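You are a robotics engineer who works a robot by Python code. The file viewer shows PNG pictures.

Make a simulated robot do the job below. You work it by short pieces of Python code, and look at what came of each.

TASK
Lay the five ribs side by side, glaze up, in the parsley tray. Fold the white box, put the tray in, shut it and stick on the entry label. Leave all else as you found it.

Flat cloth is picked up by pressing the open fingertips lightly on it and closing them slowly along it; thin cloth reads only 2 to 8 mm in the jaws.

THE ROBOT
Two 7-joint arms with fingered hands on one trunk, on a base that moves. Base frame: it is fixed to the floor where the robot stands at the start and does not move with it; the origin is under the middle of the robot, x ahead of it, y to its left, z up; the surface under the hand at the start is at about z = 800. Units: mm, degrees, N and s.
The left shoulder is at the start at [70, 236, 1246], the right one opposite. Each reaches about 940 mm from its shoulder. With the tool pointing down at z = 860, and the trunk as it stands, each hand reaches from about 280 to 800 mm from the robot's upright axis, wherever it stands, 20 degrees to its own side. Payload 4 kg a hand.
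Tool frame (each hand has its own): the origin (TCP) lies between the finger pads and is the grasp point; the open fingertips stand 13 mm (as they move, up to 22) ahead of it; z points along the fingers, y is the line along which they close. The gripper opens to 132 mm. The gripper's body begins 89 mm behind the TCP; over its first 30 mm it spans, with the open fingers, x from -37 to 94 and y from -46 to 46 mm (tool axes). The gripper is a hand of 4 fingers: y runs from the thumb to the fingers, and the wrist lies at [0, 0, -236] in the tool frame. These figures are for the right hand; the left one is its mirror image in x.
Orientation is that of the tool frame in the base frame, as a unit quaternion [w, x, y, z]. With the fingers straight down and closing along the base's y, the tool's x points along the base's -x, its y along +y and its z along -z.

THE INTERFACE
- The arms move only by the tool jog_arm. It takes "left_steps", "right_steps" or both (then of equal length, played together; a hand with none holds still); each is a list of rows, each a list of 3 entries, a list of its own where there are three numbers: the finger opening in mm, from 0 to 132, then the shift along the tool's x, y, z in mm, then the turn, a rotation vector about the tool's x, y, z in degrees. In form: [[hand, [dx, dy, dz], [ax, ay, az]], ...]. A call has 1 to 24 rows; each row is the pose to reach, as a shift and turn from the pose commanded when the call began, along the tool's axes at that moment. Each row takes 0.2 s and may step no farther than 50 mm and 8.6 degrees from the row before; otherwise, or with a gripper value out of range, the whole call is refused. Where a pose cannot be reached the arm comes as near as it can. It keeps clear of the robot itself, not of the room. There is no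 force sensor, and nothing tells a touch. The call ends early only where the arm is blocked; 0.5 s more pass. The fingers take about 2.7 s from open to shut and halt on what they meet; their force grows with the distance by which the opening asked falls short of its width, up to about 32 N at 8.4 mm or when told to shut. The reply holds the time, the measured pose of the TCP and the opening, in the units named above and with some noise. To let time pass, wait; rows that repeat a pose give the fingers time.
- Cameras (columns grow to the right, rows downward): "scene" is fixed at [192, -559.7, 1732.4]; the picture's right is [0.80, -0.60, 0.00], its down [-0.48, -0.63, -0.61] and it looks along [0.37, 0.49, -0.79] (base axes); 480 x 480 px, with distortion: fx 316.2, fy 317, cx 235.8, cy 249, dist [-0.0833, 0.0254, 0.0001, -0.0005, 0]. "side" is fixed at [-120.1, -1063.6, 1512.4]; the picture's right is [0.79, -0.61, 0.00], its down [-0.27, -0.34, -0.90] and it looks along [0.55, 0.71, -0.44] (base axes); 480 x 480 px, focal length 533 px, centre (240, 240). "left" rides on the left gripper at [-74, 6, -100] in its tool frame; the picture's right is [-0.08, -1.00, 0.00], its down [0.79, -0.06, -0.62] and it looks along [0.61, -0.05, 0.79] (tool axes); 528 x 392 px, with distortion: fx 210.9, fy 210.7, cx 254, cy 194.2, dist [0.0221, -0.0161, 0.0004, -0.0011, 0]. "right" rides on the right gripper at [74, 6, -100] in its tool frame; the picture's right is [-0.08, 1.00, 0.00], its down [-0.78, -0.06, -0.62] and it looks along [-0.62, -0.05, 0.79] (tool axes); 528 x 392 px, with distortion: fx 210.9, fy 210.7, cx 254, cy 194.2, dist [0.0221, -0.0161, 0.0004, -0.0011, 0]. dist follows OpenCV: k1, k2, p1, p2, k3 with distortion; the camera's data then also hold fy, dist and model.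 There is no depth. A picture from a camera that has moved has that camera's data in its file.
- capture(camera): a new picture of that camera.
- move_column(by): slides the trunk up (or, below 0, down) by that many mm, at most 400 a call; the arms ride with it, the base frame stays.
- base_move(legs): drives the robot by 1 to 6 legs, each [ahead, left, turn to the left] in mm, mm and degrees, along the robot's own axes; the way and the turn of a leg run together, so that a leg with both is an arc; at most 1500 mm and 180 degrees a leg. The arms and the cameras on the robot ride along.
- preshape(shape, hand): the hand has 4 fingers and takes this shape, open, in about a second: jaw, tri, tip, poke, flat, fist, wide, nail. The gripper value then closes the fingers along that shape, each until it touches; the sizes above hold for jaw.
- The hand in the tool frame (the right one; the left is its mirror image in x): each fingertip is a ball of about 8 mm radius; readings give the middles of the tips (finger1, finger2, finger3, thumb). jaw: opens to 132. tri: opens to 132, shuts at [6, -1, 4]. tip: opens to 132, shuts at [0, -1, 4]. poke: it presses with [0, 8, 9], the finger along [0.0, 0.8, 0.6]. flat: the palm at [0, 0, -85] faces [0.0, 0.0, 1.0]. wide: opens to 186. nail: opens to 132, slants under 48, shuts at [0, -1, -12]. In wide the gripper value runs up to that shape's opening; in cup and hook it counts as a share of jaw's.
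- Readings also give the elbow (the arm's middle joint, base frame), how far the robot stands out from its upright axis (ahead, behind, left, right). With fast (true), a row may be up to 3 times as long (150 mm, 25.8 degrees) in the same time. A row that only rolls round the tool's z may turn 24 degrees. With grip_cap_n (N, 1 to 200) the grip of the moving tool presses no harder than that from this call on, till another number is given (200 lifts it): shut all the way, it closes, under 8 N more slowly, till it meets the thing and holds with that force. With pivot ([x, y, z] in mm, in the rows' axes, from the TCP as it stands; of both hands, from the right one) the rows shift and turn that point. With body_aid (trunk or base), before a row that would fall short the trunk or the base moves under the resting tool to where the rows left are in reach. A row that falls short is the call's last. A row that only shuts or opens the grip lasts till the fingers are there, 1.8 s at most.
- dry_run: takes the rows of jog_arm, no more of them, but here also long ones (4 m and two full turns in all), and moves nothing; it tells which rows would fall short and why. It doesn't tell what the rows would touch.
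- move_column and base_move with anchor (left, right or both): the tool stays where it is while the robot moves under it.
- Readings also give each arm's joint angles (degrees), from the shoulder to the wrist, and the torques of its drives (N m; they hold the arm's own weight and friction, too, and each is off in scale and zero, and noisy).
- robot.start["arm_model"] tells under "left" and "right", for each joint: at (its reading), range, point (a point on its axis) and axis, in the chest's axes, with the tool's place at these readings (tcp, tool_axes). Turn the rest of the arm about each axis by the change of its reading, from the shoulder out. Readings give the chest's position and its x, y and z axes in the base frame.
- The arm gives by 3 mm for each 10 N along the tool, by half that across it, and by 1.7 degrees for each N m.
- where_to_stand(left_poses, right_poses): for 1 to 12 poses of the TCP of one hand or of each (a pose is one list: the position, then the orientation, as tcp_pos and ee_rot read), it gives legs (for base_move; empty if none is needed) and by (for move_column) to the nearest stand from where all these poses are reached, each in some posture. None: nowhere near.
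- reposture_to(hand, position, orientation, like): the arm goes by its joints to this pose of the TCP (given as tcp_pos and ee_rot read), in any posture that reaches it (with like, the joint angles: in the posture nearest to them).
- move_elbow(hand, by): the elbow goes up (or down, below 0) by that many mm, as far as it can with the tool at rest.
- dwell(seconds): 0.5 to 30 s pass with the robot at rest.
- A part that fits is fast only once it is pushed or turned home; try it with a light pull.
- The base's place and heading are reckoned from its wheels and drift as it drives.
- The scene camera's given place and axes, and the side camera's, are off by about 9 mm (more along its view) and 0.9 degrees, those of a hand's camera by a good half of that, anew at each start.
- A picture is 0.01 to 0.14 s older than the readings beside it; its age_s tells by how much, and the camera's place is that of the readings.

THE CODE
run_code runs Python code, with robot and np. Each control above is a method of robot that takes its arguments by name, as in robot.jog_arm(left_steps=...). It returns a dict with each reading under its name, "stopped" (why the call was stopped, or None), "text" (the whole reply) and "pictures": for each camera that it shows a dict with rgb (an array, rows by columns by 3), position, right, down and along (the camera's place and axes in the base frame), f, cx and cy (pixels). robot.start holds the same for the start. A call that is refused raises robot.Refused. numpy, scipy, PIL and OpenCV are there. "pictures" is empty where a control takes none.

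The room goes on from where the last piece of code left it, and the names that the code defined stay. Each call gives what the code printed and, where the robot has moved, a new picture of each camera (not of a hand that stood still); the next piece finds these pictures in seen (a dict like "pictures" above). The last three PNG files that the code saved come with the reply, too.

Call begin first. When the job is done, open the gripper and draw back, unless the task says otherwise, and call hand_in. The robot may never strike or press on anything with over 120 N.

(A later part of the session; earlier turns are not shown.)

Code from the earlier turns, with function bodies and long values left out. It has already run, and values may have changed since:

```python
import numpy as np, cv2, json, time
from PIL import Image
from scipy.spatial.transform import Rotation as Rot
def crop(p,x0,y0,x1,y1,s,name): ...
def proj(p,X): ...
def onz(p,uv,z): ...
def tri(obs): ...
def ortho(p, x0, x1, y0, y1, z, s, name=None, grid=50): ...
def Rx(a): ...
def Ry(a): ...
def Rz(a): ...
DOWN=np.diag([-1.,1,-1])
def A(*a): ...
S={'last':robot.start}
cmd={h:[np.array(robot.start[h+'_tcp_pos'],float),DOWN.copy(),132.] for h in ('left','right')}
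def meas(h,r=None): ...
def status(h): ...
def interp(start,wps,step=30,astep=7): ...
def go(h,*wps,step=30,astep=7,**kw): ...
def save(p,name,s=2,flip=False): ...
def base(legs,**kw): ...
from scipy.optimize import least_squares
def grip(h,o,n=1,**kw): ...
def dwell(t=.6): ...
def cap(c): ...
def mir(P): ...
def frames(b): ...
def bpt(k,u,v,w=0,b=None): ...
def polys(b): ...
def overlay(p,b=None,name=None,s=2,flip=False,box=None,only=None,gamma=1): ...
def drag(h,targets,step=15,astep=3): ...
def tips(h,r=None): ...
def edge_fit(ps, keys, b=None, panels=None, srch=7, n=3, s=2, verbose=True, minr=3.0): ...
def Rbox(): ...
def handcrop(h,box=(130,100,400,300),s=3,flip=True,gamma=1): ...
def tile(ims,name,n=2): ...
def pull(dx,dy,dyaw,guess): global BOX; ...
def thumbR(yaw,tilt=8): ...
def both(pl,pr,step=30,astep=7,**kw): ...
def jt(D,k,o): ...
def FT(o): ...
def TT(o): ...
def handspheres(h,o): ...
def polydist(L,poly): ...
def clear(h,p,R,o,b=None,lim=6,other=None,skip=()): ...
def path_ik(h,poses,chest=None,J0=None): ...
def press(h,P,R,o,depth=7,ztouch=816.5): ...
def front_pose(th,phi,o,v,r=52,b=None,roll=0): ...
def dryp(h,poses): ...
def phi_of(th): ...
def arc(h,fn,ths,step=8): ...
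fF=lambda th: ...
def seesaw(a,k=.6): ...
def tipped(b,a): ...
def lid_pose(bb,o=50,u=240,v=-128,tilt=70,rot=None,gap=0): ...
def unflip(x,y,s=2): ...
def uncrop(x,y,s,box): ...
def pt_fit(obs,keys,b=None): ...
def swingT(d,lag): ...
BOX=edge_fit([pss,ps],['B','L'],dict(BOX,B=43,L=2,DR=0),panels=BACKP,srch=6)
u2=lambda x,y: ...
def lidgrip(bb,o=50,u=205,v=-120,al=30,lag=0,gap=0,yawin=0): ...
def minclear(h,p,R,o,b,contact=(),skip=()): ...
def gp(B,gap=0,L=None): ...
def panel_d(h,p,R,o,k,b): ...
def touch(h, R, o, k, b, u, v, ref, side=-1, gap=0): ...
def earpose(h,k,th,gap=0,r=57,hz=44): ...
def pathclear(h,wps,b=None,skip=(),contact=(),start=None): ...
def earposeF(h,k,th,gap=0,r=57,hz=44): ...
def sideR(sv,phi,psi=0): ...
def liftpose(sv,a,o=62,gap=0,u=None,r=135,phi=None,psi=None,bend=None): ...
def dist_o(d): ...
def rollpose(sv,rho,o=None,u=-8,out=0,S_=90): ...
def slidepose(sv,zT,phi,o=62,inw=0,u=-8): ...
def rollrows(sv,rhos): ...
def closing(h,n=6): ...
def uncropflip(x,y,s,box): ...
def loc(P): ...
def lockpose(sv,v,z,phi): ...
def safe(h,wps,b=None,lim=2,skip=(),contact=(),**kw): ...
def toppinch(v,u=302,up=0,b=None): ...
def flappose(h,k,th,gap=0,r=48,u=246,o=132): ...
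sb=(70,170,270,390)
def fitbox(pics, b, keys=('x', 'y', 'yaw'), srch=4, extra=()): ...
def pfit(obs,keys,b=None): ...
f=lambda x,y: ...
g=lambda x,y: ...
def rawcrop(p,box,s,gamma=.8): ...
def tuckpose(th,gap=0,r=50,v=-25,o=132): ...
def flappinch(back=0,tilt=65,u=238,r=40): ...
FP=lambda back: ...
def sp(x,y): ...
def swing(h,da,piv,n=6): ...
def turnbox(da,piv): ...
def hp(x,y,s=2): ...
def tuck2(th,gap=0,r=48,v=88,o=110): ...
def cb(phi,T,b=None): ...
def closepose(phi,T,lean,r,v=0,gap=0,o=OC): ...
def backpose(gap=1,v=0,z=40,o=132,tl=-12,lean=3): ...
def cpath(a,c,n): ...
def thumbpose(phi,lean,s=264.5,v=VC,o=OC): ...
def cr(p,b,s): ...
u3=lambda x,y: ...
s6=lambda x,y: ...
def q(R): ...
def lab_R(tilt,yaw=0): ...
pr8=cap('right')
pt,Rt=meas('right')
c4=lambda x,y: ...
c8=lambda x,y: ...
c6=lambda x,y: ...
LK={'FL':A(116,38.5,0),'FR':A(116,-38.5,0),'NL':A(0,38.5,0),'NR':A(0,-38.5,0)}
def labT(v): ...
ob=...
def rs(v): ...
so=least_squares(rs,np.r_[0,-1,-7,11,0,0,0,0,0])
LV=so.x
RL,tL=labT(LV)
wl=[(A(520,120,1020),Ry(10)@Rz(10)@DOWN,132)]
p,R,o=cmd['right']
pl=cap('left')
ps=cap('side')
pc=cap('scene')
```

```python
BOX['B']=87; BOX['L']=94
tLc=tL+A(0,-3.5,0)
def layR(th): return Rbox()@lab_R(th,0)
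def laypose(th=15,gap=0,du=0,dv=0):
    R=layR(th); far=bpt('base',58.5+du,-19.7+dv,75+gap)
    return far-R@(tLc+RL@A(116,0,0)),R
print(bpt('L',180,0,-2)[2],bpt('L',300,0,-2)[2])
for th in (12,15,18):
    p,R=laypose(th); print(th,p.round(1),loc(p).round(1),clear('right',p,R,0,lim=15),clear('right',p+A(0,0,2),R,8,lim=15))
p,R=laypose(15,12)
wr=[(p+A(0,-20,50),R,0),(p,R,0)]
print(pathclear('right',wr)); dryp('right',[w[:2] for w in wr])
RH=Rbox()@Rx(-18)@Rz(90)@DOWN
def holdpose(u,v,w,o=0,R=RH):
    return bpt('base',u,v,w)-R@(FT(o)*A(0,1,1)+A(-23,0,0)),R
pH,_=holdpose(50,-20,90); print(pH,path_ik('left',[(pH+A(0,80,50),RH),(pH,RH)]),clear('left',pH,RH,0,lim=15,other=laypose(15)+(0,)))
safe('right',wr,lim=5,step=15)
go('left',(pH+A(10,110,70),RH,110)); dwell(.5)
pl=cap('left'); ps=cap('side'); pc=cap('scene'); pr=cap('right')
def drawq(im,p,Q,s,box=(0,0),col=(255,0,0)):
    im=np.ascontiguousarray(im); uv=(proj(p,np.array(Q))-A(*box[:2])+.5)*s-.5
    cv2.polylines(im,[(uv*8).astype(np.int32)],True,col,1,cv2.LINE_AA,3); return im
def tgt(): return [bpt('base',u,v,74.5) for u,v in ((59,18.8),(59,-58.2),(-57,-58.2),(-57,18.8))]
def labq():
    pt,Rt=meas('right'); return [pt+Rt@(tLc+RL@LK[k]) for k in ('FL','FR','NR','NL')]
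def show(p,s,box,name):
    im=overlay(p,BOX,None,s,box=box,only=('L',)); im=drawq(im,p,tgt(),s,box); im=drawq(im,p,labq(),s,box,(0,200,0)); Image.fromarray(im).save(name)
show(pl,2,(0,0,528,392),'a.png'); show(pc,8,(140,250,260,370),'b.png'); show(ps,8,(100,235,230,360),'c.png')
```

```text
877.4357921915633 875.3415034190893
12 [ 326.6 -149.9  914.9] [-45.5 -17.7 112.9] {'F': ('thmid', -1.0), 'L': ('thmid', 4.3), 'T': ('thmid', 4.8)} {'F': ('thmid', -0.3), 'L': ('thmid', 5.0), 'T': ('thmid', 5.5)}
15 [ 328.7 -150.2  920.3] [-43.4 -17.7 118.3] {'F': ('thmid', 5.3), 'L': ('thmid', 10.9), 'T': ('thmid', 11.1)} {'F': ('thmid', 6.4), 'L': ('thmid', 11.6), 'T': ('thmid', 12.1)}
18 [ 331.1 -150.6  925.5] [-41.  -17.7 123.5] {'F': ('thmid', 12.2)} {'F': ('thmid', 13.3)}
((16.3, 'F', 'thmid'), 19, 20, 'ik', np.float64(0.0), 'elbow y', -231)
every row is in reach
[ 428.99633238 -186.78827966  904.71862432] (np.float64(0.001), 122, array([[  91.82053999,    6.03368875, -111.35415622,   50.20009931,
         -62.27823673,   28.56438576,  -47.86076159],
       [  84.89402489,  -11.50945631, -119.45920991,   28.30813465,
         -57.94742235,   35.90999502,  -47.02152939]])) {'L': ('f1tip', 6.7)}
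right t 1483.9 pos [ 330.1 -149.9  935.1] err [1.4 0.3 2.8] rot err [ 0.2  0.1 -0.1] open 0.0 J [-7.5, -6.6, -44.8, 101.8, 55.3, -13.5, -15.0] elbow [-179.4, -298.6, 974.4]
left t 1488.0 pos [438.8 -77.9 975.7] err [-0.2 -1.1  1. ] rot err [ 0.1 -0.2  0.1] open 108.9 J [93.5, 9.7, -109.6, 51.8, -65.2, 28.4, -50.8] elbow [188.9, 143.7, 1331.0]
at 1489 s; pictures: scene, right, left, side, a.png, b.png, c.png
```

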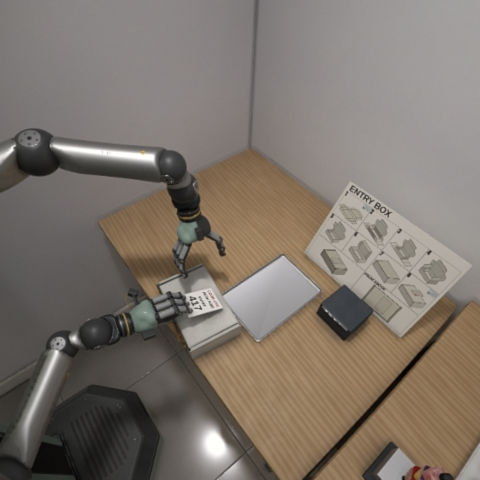

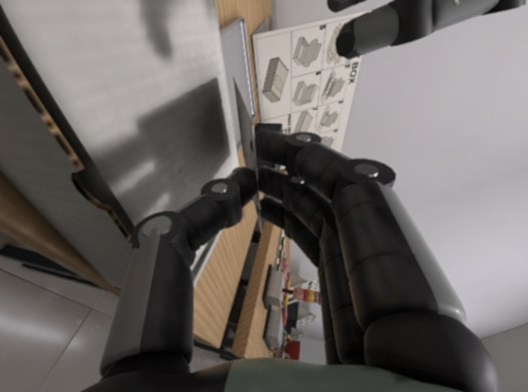

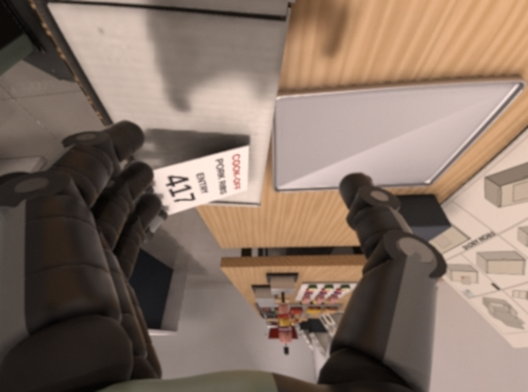

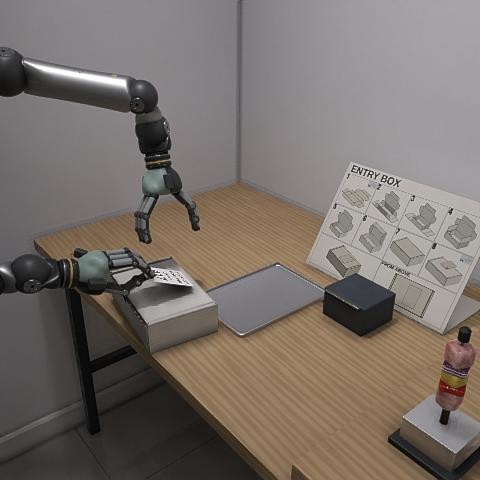

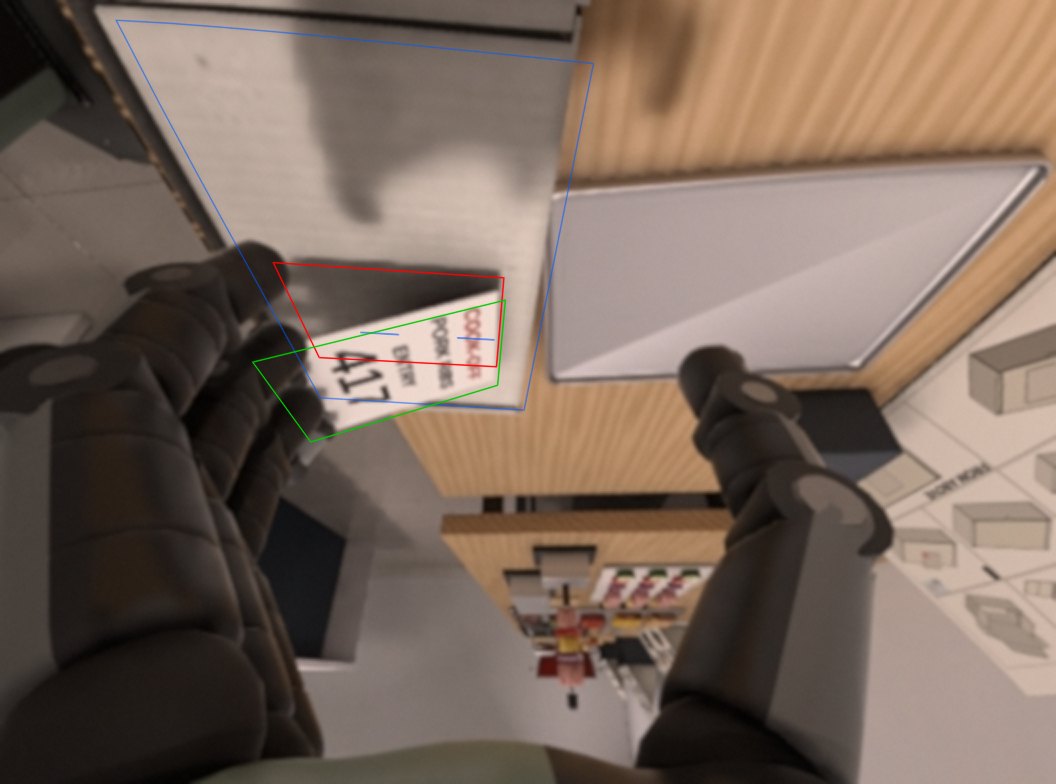

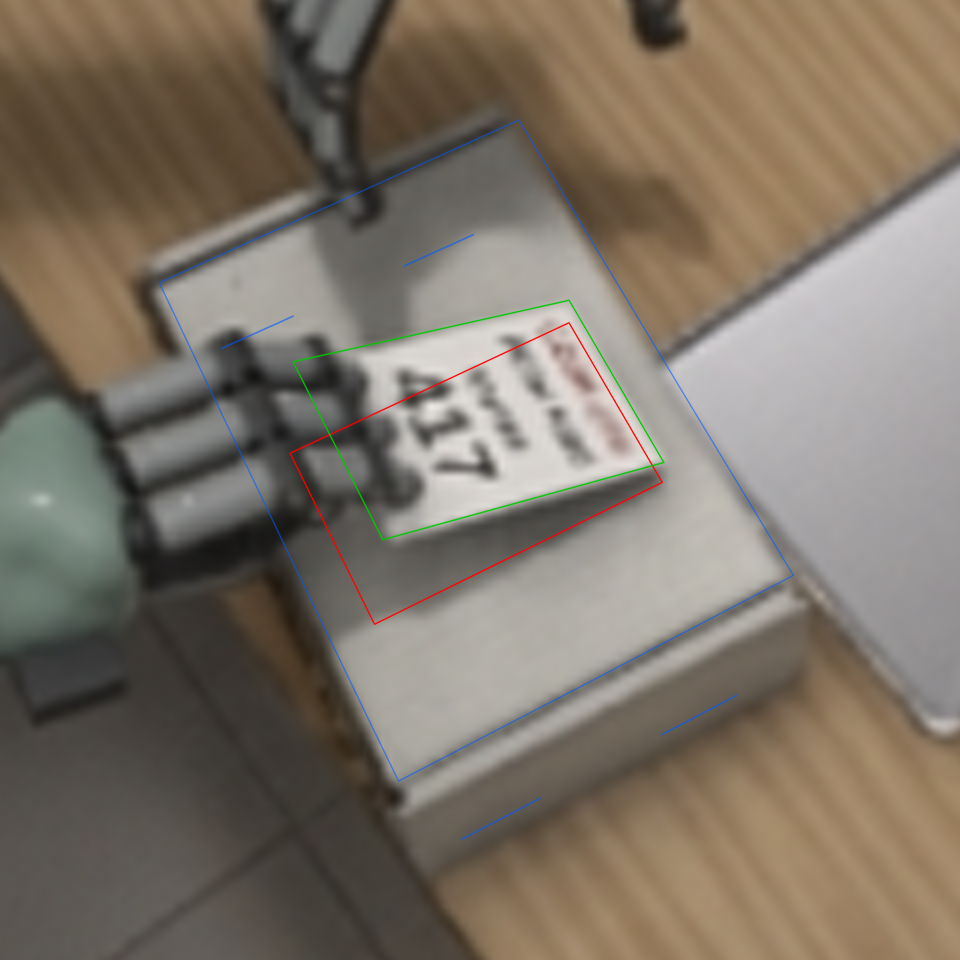

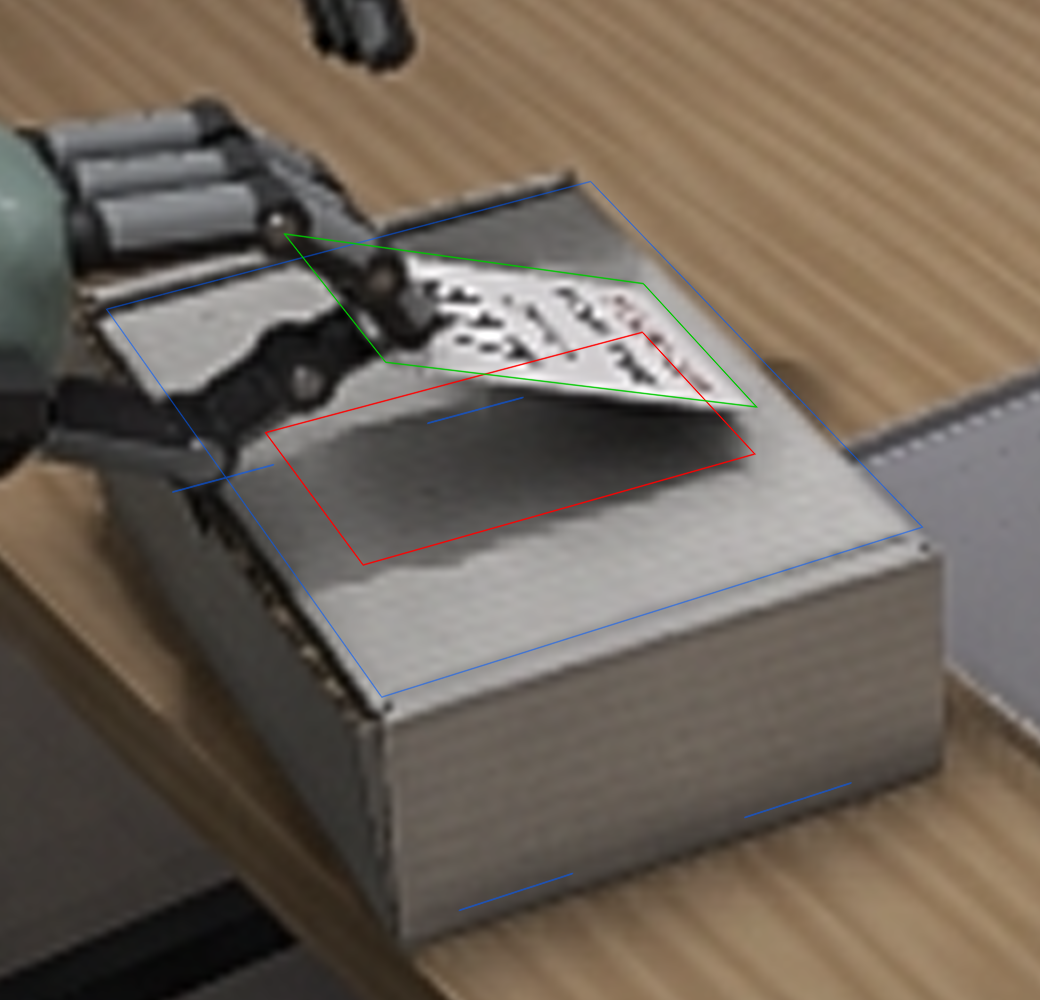

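```python
def px(o,s): return lambda x,y:A((x+.5)/s-.5+o[0],(y+.5)/s-.5+o[1])
fc=px((140,250),8); fs=px((100,235),8)
LID={'FL':(311,113.5),'FR':(311,-113.5),'BL':(153,113.5),'BR':(153,-113.5)}
def reloc(p,obs,rot=False):
    X=np.array([bpt('L',*LID[k],-2) for k in obs]); uv=np.array(list(obs.values()))
    so=least_squares(lambda v:np.r_[(proj(p,X+v)-uv).ravel(),v*.03],np.zeros(3)); q=dict(p); q['position']=np.array(p['position'])-so.x
    print('box seen at',so.x.round(1),so.fun[:-3].round(1)); return q
ql=reloc(pl,{'BL':hp(572,40),'FL':hp(100,8),'BR':hp(520,406)})
qc=reloc(pc,{'FL':fc(165,287),'BL':fc(510,125),'BR':fc(788,580),'FR':fc(398,785)})
qs=reloc(ps,{'FL':fs(100,318),'BL':fs(578,188),'BR':fs(915,535),'FR':fs(385,702)})
for k,o in {'FL':[(ql,hp(497,288)),(qc,fc(562,305)),(qs,fs(637,287))],'FR':[(ql,hp(497,380)),(qc,fc(660,467)),(qs,fs(748,410))]}.items():
    X,r=tri(o); print(k,loc(X).round(1),r)
print([loc(x).round(1) for x in labq()], [loc(bpt('L',*LID[k],-2)).round(1) for k in LID])
```

```text
box seen at [-6.3  3.2 -8.4] [ 1.4  2.9 -0.7 -1.9 -2.  -2.6]
box seen at [  1.    3.8 -13. ] [-0.8  0.3  1.   0.2  0.2 -0.3 -0.3 -0.2]
box seen at [  3.6   9.1 -10.3] [ 0.4 -0.   1.2  0.2  0.  -0.3 -1.3  0.1]
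FL [60.4 19.5 93.8] [array([-2.1, -0.5]), array([ 0.6, -0.3]), array([0.1, 0. ])]
FR [ 61.9 -59.   93.7] [array([-3.5, -1.1]), array([ 0.7, -0.4]), array([ 1.1, -0.3])]
[array([60. , 18.8, 90.7]), array([ 60.1, -58.2,  89.6]), array([-46.6, -59. , 135.1]), array([-46.7,  18. , 136.3])] [array([-74.1, 113.5,  73.1]), array([ -74.1, -113.5,   73.1]), array([ 83.8, 113.5,  75.9]), array([  83.8, -113.5,   75.9])]
at 1489 s; pictures: none, as the robot has not moved
```

```python
ims=[]
for gap in (7,3,0):
    p,R=laypose(16.5,gap,du=-1.5); go('right',(p,R,0),step=3,quiet=True); dwell(.6)
    pr=cap('right'); ims.append(cr(pr,(170,55,280,255),4)); print(gap,meas('right')[0].round(1),p.round(1),loc(labq()[0]).round(1))
Image.fromarray(np.hstack(ims)).save('a.png')
pl=cap('left'); crop(pl,130,110,290,230,6,'b.png'); ps=cap('side'); crop(ps,100,235,230,330,8,'c.png')
```

```text
7 [ 328.3 -148.9  932.3] [ 328.4 -150.2  929.9] [56.4 20.2 84.3]
3 [ 327.5 -149.4  927.3] [ 328.4 -150.2  925.9] [55.6 19.6 79.3]
0 [ 327.5 -151.5  923.5] [ 328.4 -150.2  922.9] [55.9 17.4 75.4]
at 1493 s; pictures: scene, right, side, a.png, b.png, c.png
```

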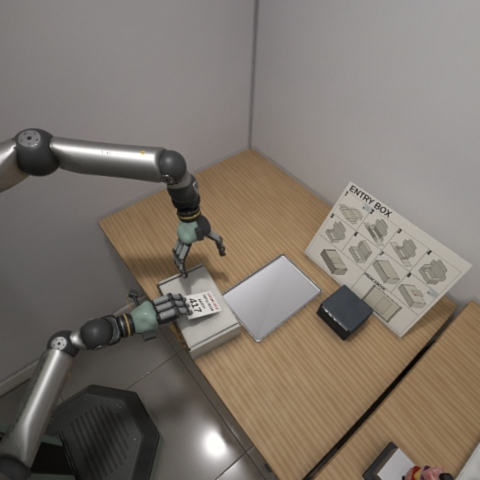

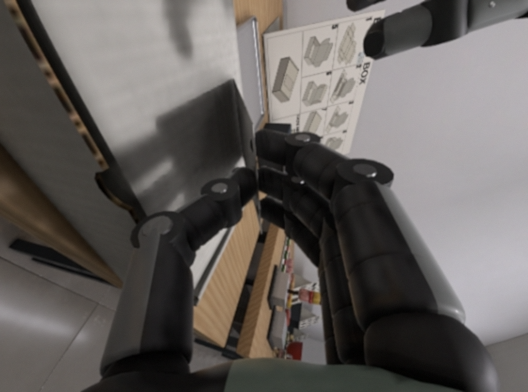

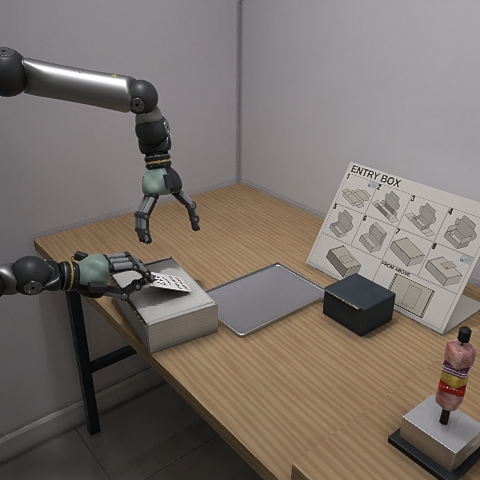

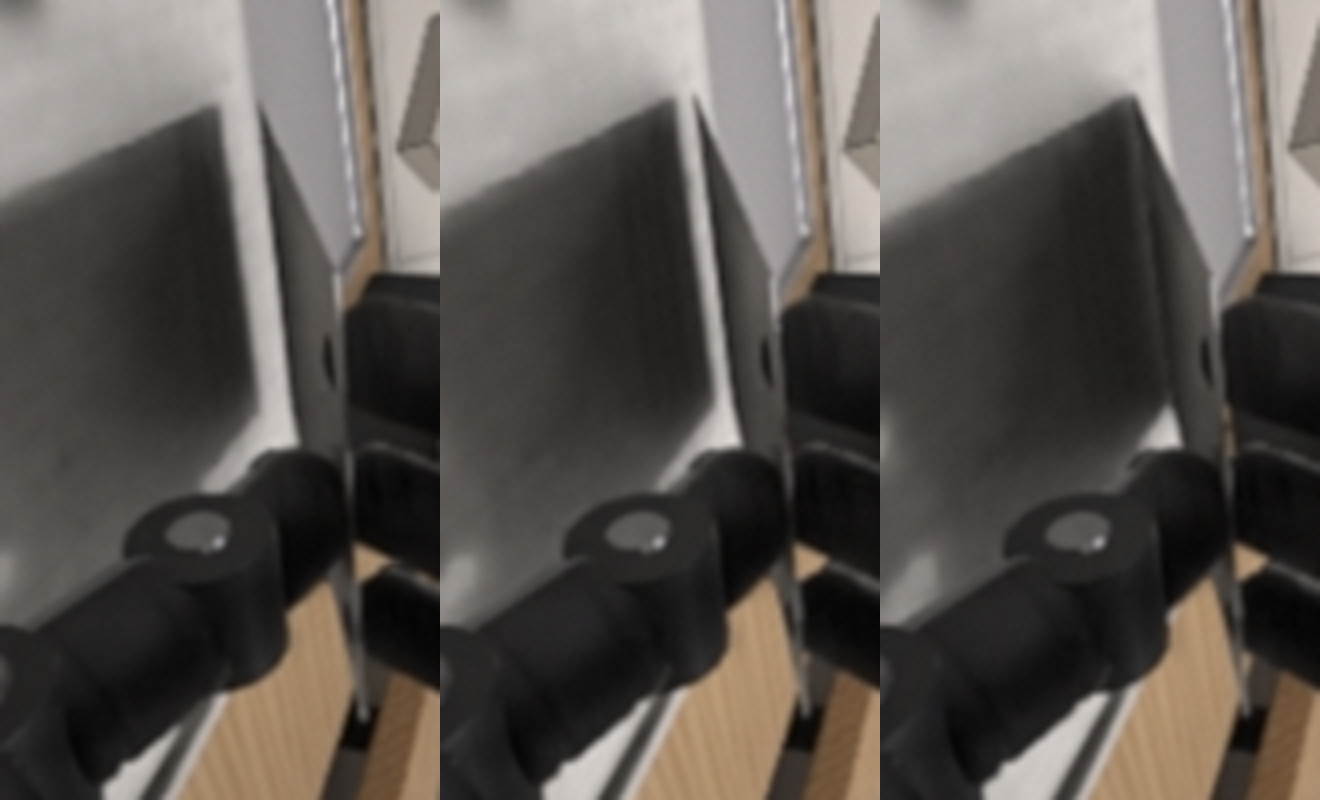

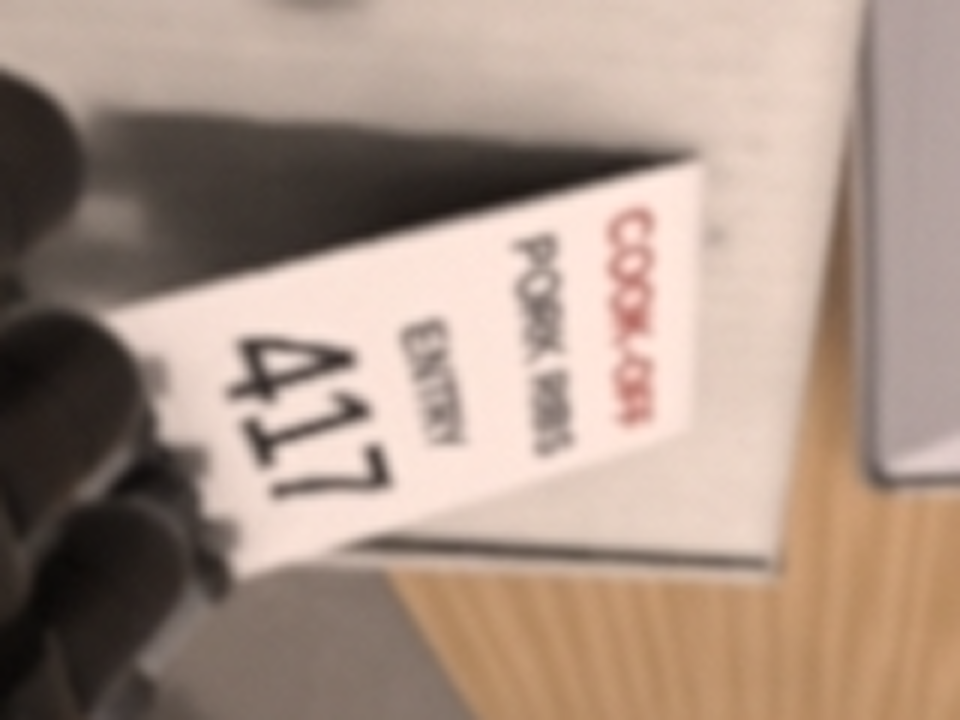

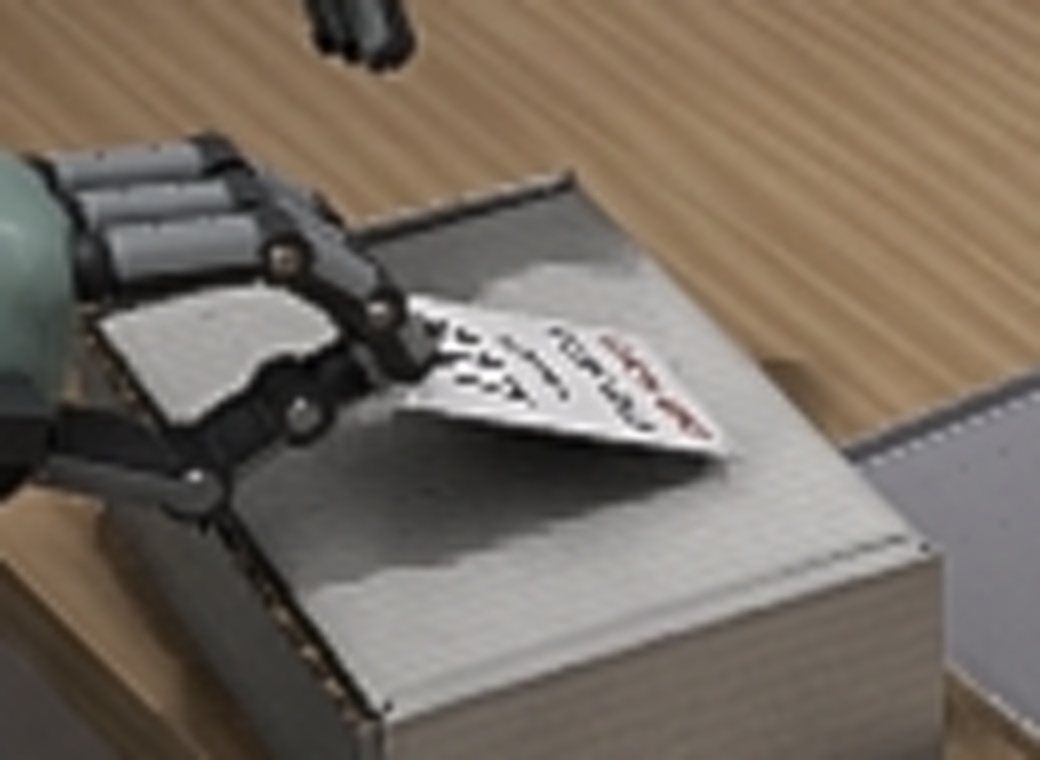

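```python
fl6=px((130,110),6); fs8=px((100,235),8)
zl=bpt('base',58,0,76.5)[2]
for q_,pts_ in ((ql,[fl6(698,160),fl6(690,428),fl6(840,160),fl6(795,428),fl6(690,552)]),(qs,[fs8(617,330),fs8(728,456)])):
    print([loc(x).round(1) for x in onz(q_,np.array(pts_),zl)])
p,R=laypose(16.5,2,du=3.5,dv=0.5); go('right',(p,R,0),step=2,quiet=True)
p,R=laypose(16.5,-2.5,du=3.5,dv=0.5); go('right',(p,R,0),step=2); dwell(.6)
pr=cap('right'); crop(pr,110,55,300,255,4,'a.png')
pl=cap('left'); crop(pl,130,110,290,230,6,'b.png'); ps=cap('side'); crop(ps,100,235,230,330,8,'c.png'); print([loc(x).round(1) for x in labq()],clear('right',*meas('right'),0,lim=15))
```

```text
[array([59.8, 13.5, 76.5]), array([ 61.3, -64.8,  76.5]), array([85. , 15.5, 76.5]), array([ 85.3, -62.7,  76.5]), array([  63.3, -118.5,   76.5])]
[array([56.1, 26.8, 76.5]), array([ 55.1, -53.4,  76.5])]
right t 1494.9 pos [ 332.6 -151.2  922.9] err [-0.8 -0.8  2.5] rot err [ 0.2  0.4 -0.1] open 0.0 J [-7.0, -7.2, -43.8, 100.3, 54.7, -14.6, -14.5] elbow [-177.5, -295.0, 978.1]
[array([60.8, 18.3, 74.7]), array([ 61. , -58.7,  73.7]), array([-44.2, -59.5, 122.6]), array([-44.3,  17.5, 123.5])] {'F': ('thmid', 8.0), 'L': ('thmid', 12.8), 'T': ('thmid', 13.3)}
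at 1496 s; pictures: scene, right, side, a.png, b.png, c.png
```

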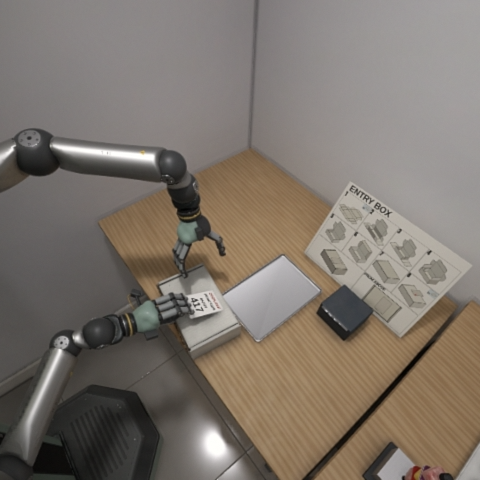

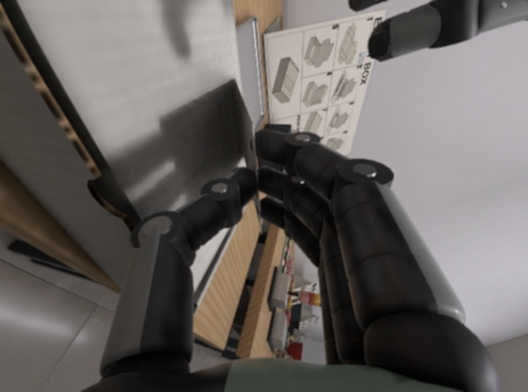

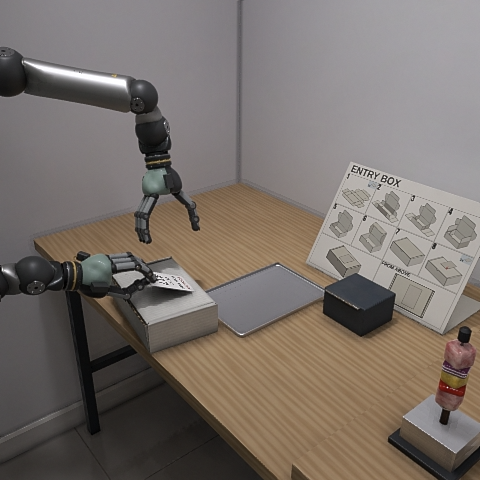

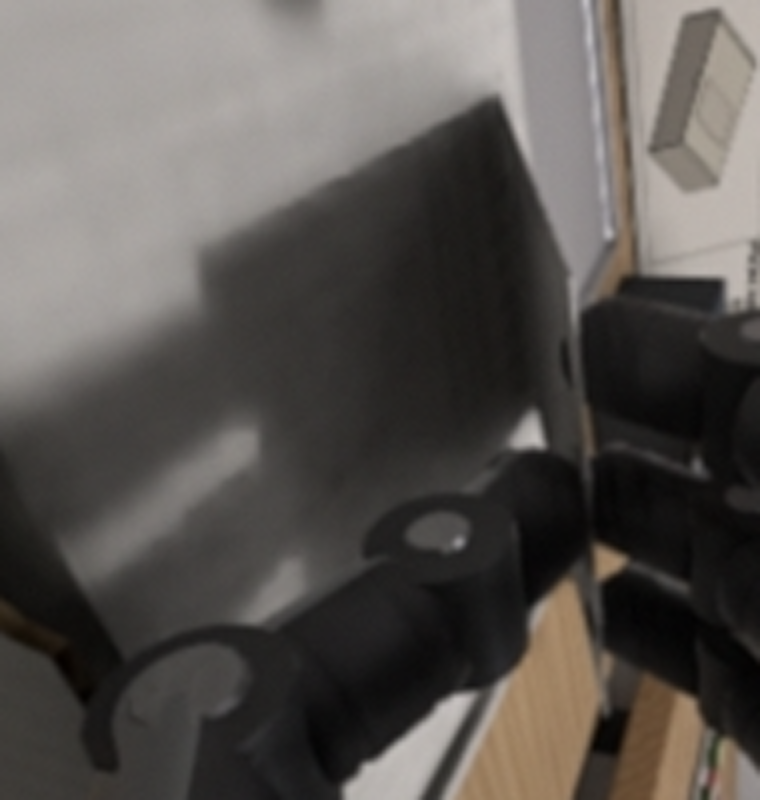

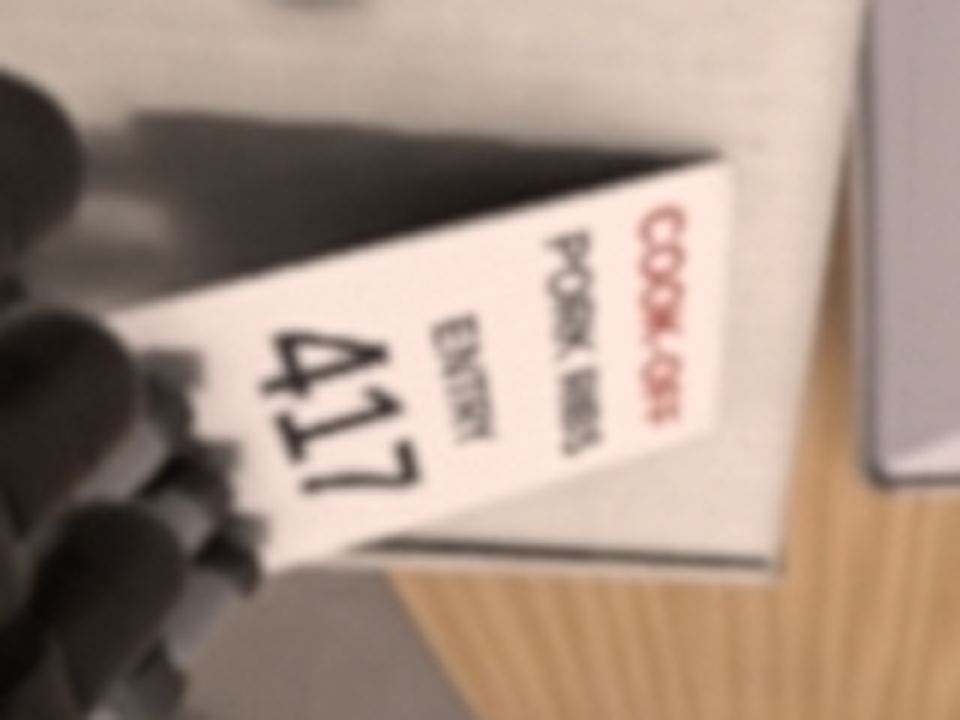

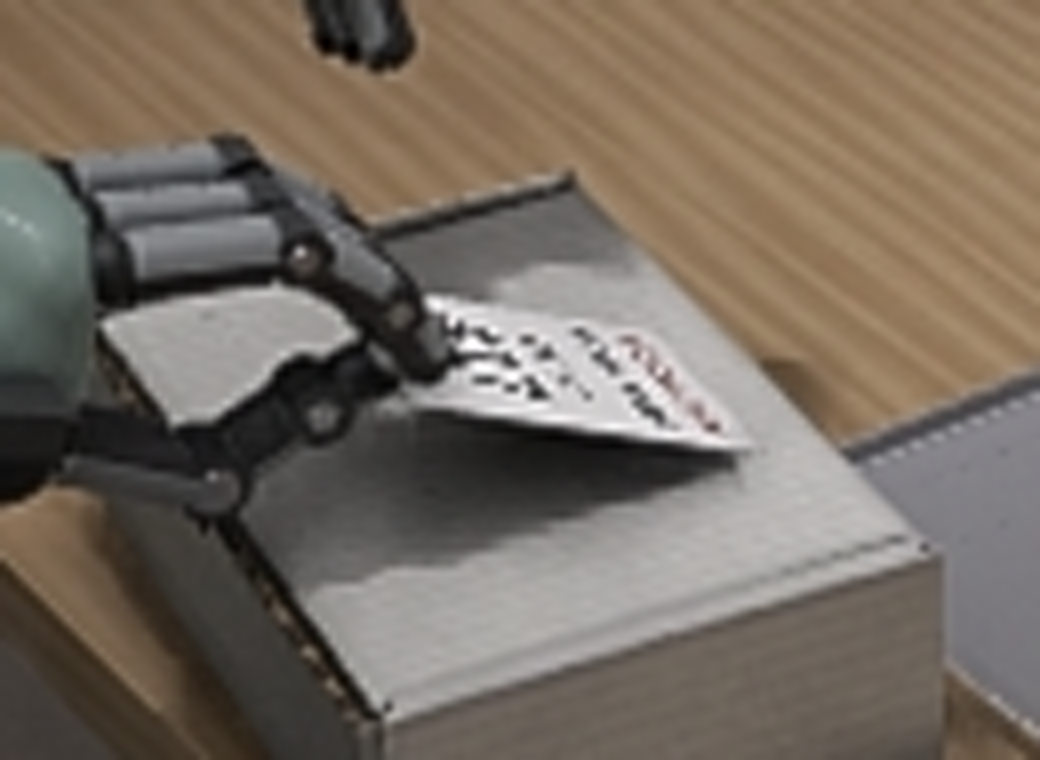

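```python
RH=Rbox()@Rx(-24)@Ry(-4)@Rz(90)@DOWN
OFFL=A(-5,2,0)
pH,_=holdpose(48,-16,104,R=RH); pH=pH+OFFL
print(path_ik('left',[(pH+A(0,40,40),RH),(pH-A(0,0,20),RH)]),clear('left',pH,RH,0,lim=30,other=cmd['right']))
grip('left',0,14)
go('left',(pH+A(0,20,30),RH,0),(pH,RH,0),step=15); dwell(.6)
pl=cap('left'); show(pl,2,(0,0,528,392),'a.png'); ps=cap('side'); crop(ps,100,215,230,330,8,'b.png'); pr=cap('right'); crop(pr,170,20,370,220,5,'c.png')
pm,Rm=meas('left'); print([loc(pm+Rm@A(*f)).round(1) for f in S['last']['left_fingertips']])
```

```text
(np.float64(0.0), 155, array([[  88.79536521,   11.87134452, -102.59050475,   59.99005469,
         -58.57403168,   20.20973124,  -44.21272751],
       [  83.07996601,    3.49034913, -105.59595682,   49.37197887,
         -53.98142555,   20.28594303,  -45.57614852]])) {'L': ('f1tip', 20.8), 'hand': ('f1mid', 'f1tip', 27.1)}
left t 1506.1 pos [ 423.6 -178.6  924. ] err [1.2 0.2 2.6] rot err [0.1 0.1 0. ] open 0.0 J [85.2, 5.3, -104.3, 53.0, -55.7, 19.7, -44.2] elbow [190.7, 112.2, 1282.1]
[array([ 60.1, -11.3, 111.7]), array([ 44. , -35.9, 114.1]), array([ 61.6, -53.5, 130.1]), array([ 52.4, -31.9, 122.4])]
at 1508 s; pictures: scene, left, side, a.png, b.png, c.png
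```

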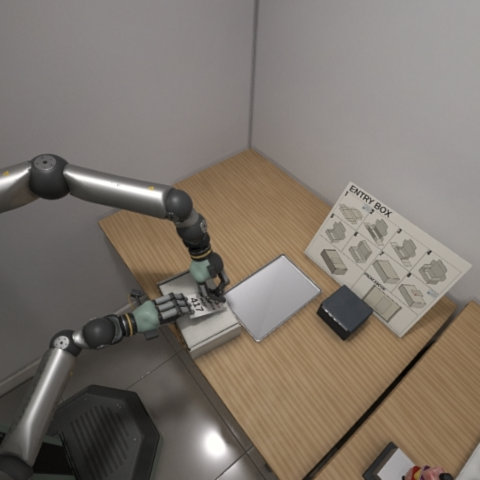

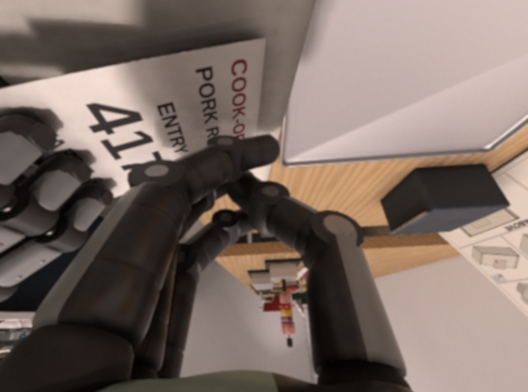

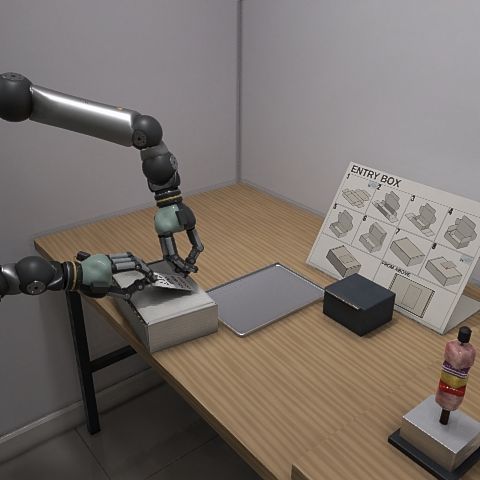

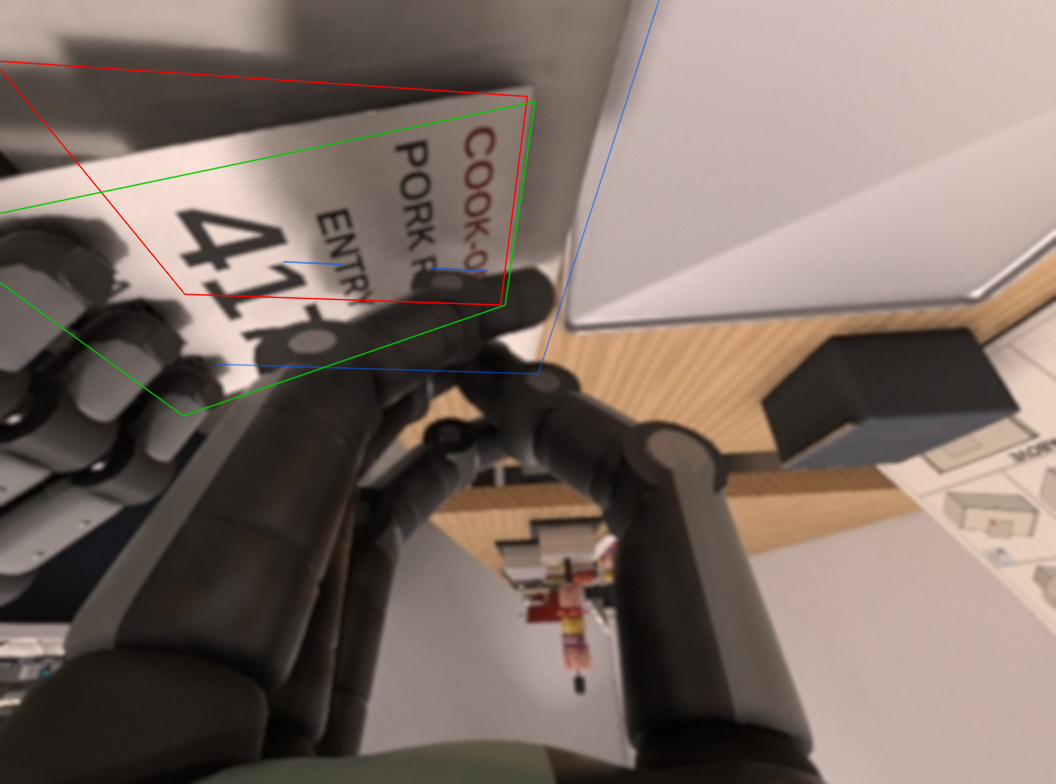

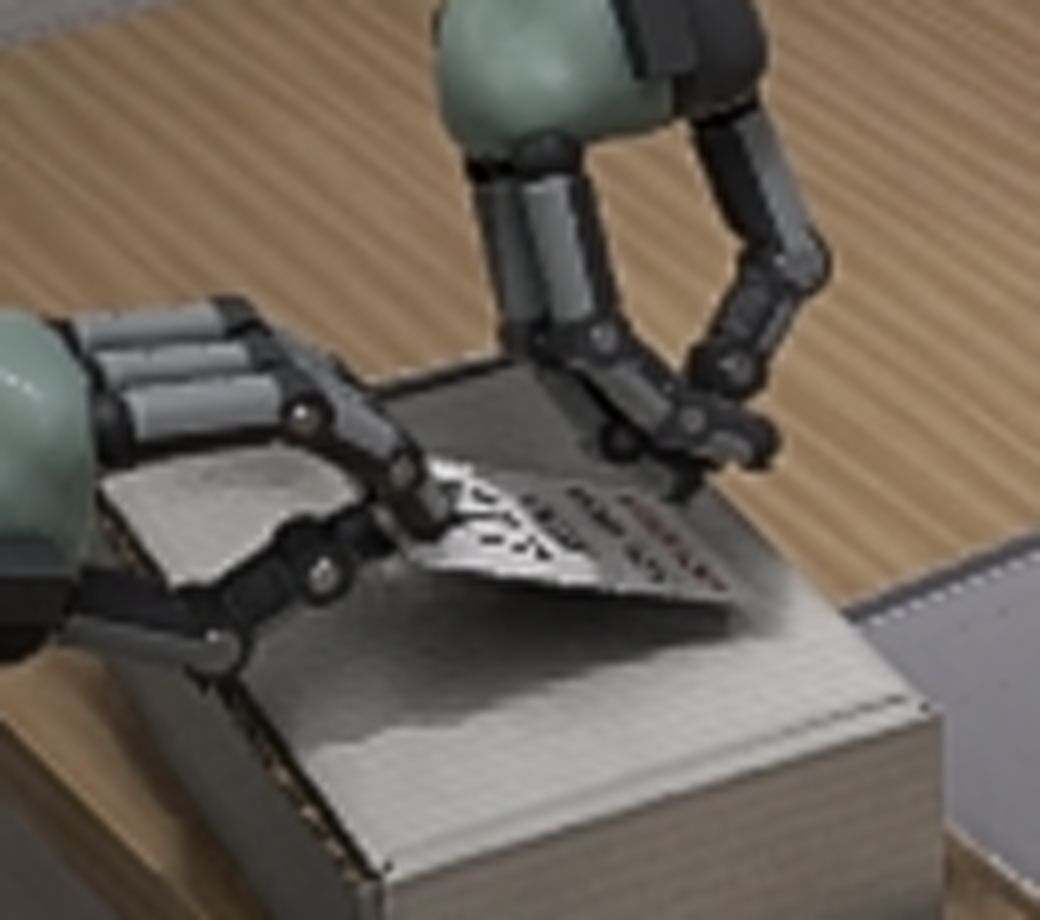

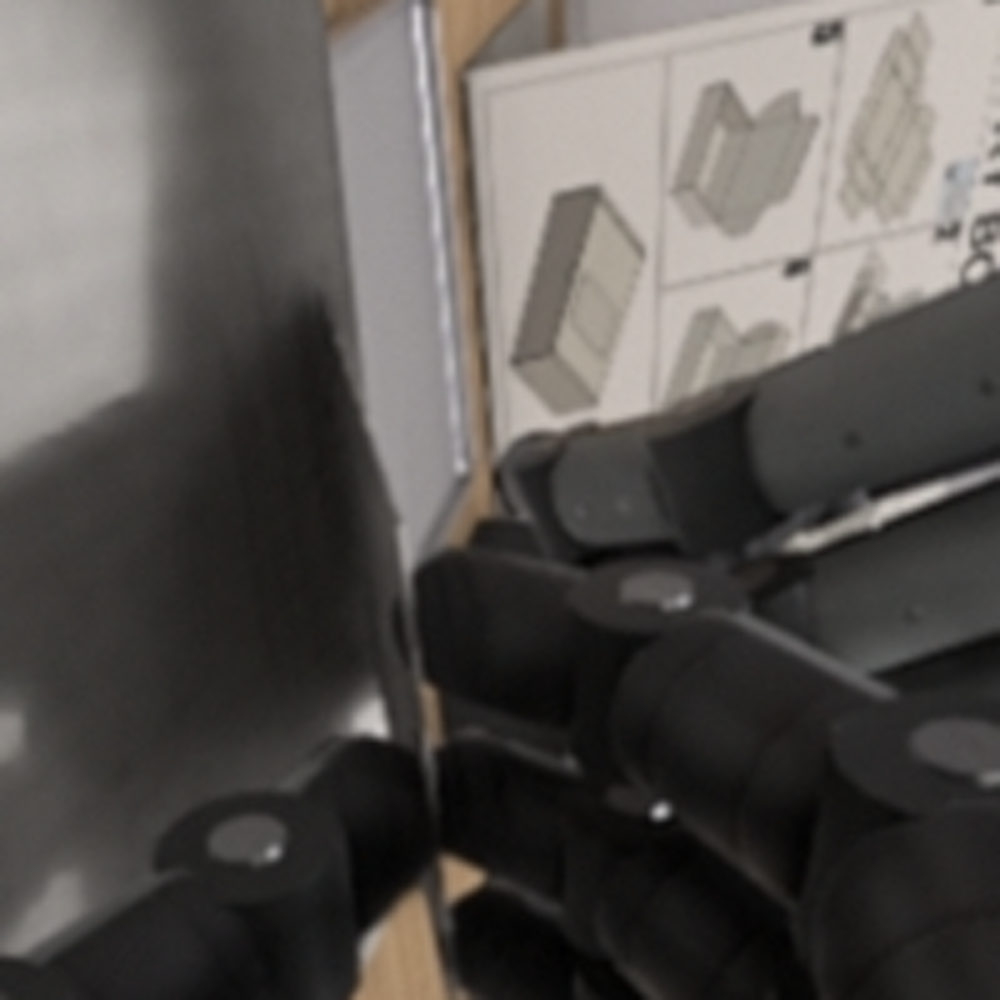

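```python
OH=14
grip('left',OH,6); dwell(.5)
print(S['last']['left_fingertips'],FT(OH))
pH,_=holdpose(50,-16,100,o=OH,R=RH); pH=pH+A(-2,1,-2)
go('left',(pH,RH,OH),step=4); dwell(.6)
def lf():
    pm,Rm=meas('left'); return [loc(pm+Rm@A(*f)).round(1) for f in S['last']['left_fingertips']]
print(lf())
pl=cap('left'); show(pl,2,(0,0,528,392),'a.png'); ps=cap('side'); crop(ps,100,215,230,330,8,'b.png'); pr=cap('right'); crop(pr,170,20,370,220,5,'c.png')
```

```text
[[-22.8, 15.0, 4.7], [0.5, 15.6, 5.1], [22.4, 13.4, 4.8], [0.1, -17.7, 3.9]] [ 0.         15.5         5.51538462]
left t 1513.3 pos [ 431.7 -179.6  916.6] err [-0.1  1.1  1.2] rot err [0.1 0.1 0. ] open 12.9 J [84.6, 2.8, -105.7, 48.0, -55.1, 21.9, -45.7] elbow [185.4, 98.8, 1275.7]
[array([ 48.5, -13.7, 100.1]), array([ 47.9, -35.2, 109.1]), array([ 50.1, -55. , 118.4]), array([ 81.1, -33.3, 112.1])]
at 1514 s; pictures: scene, left, side, a.png, b.png, c.png
```

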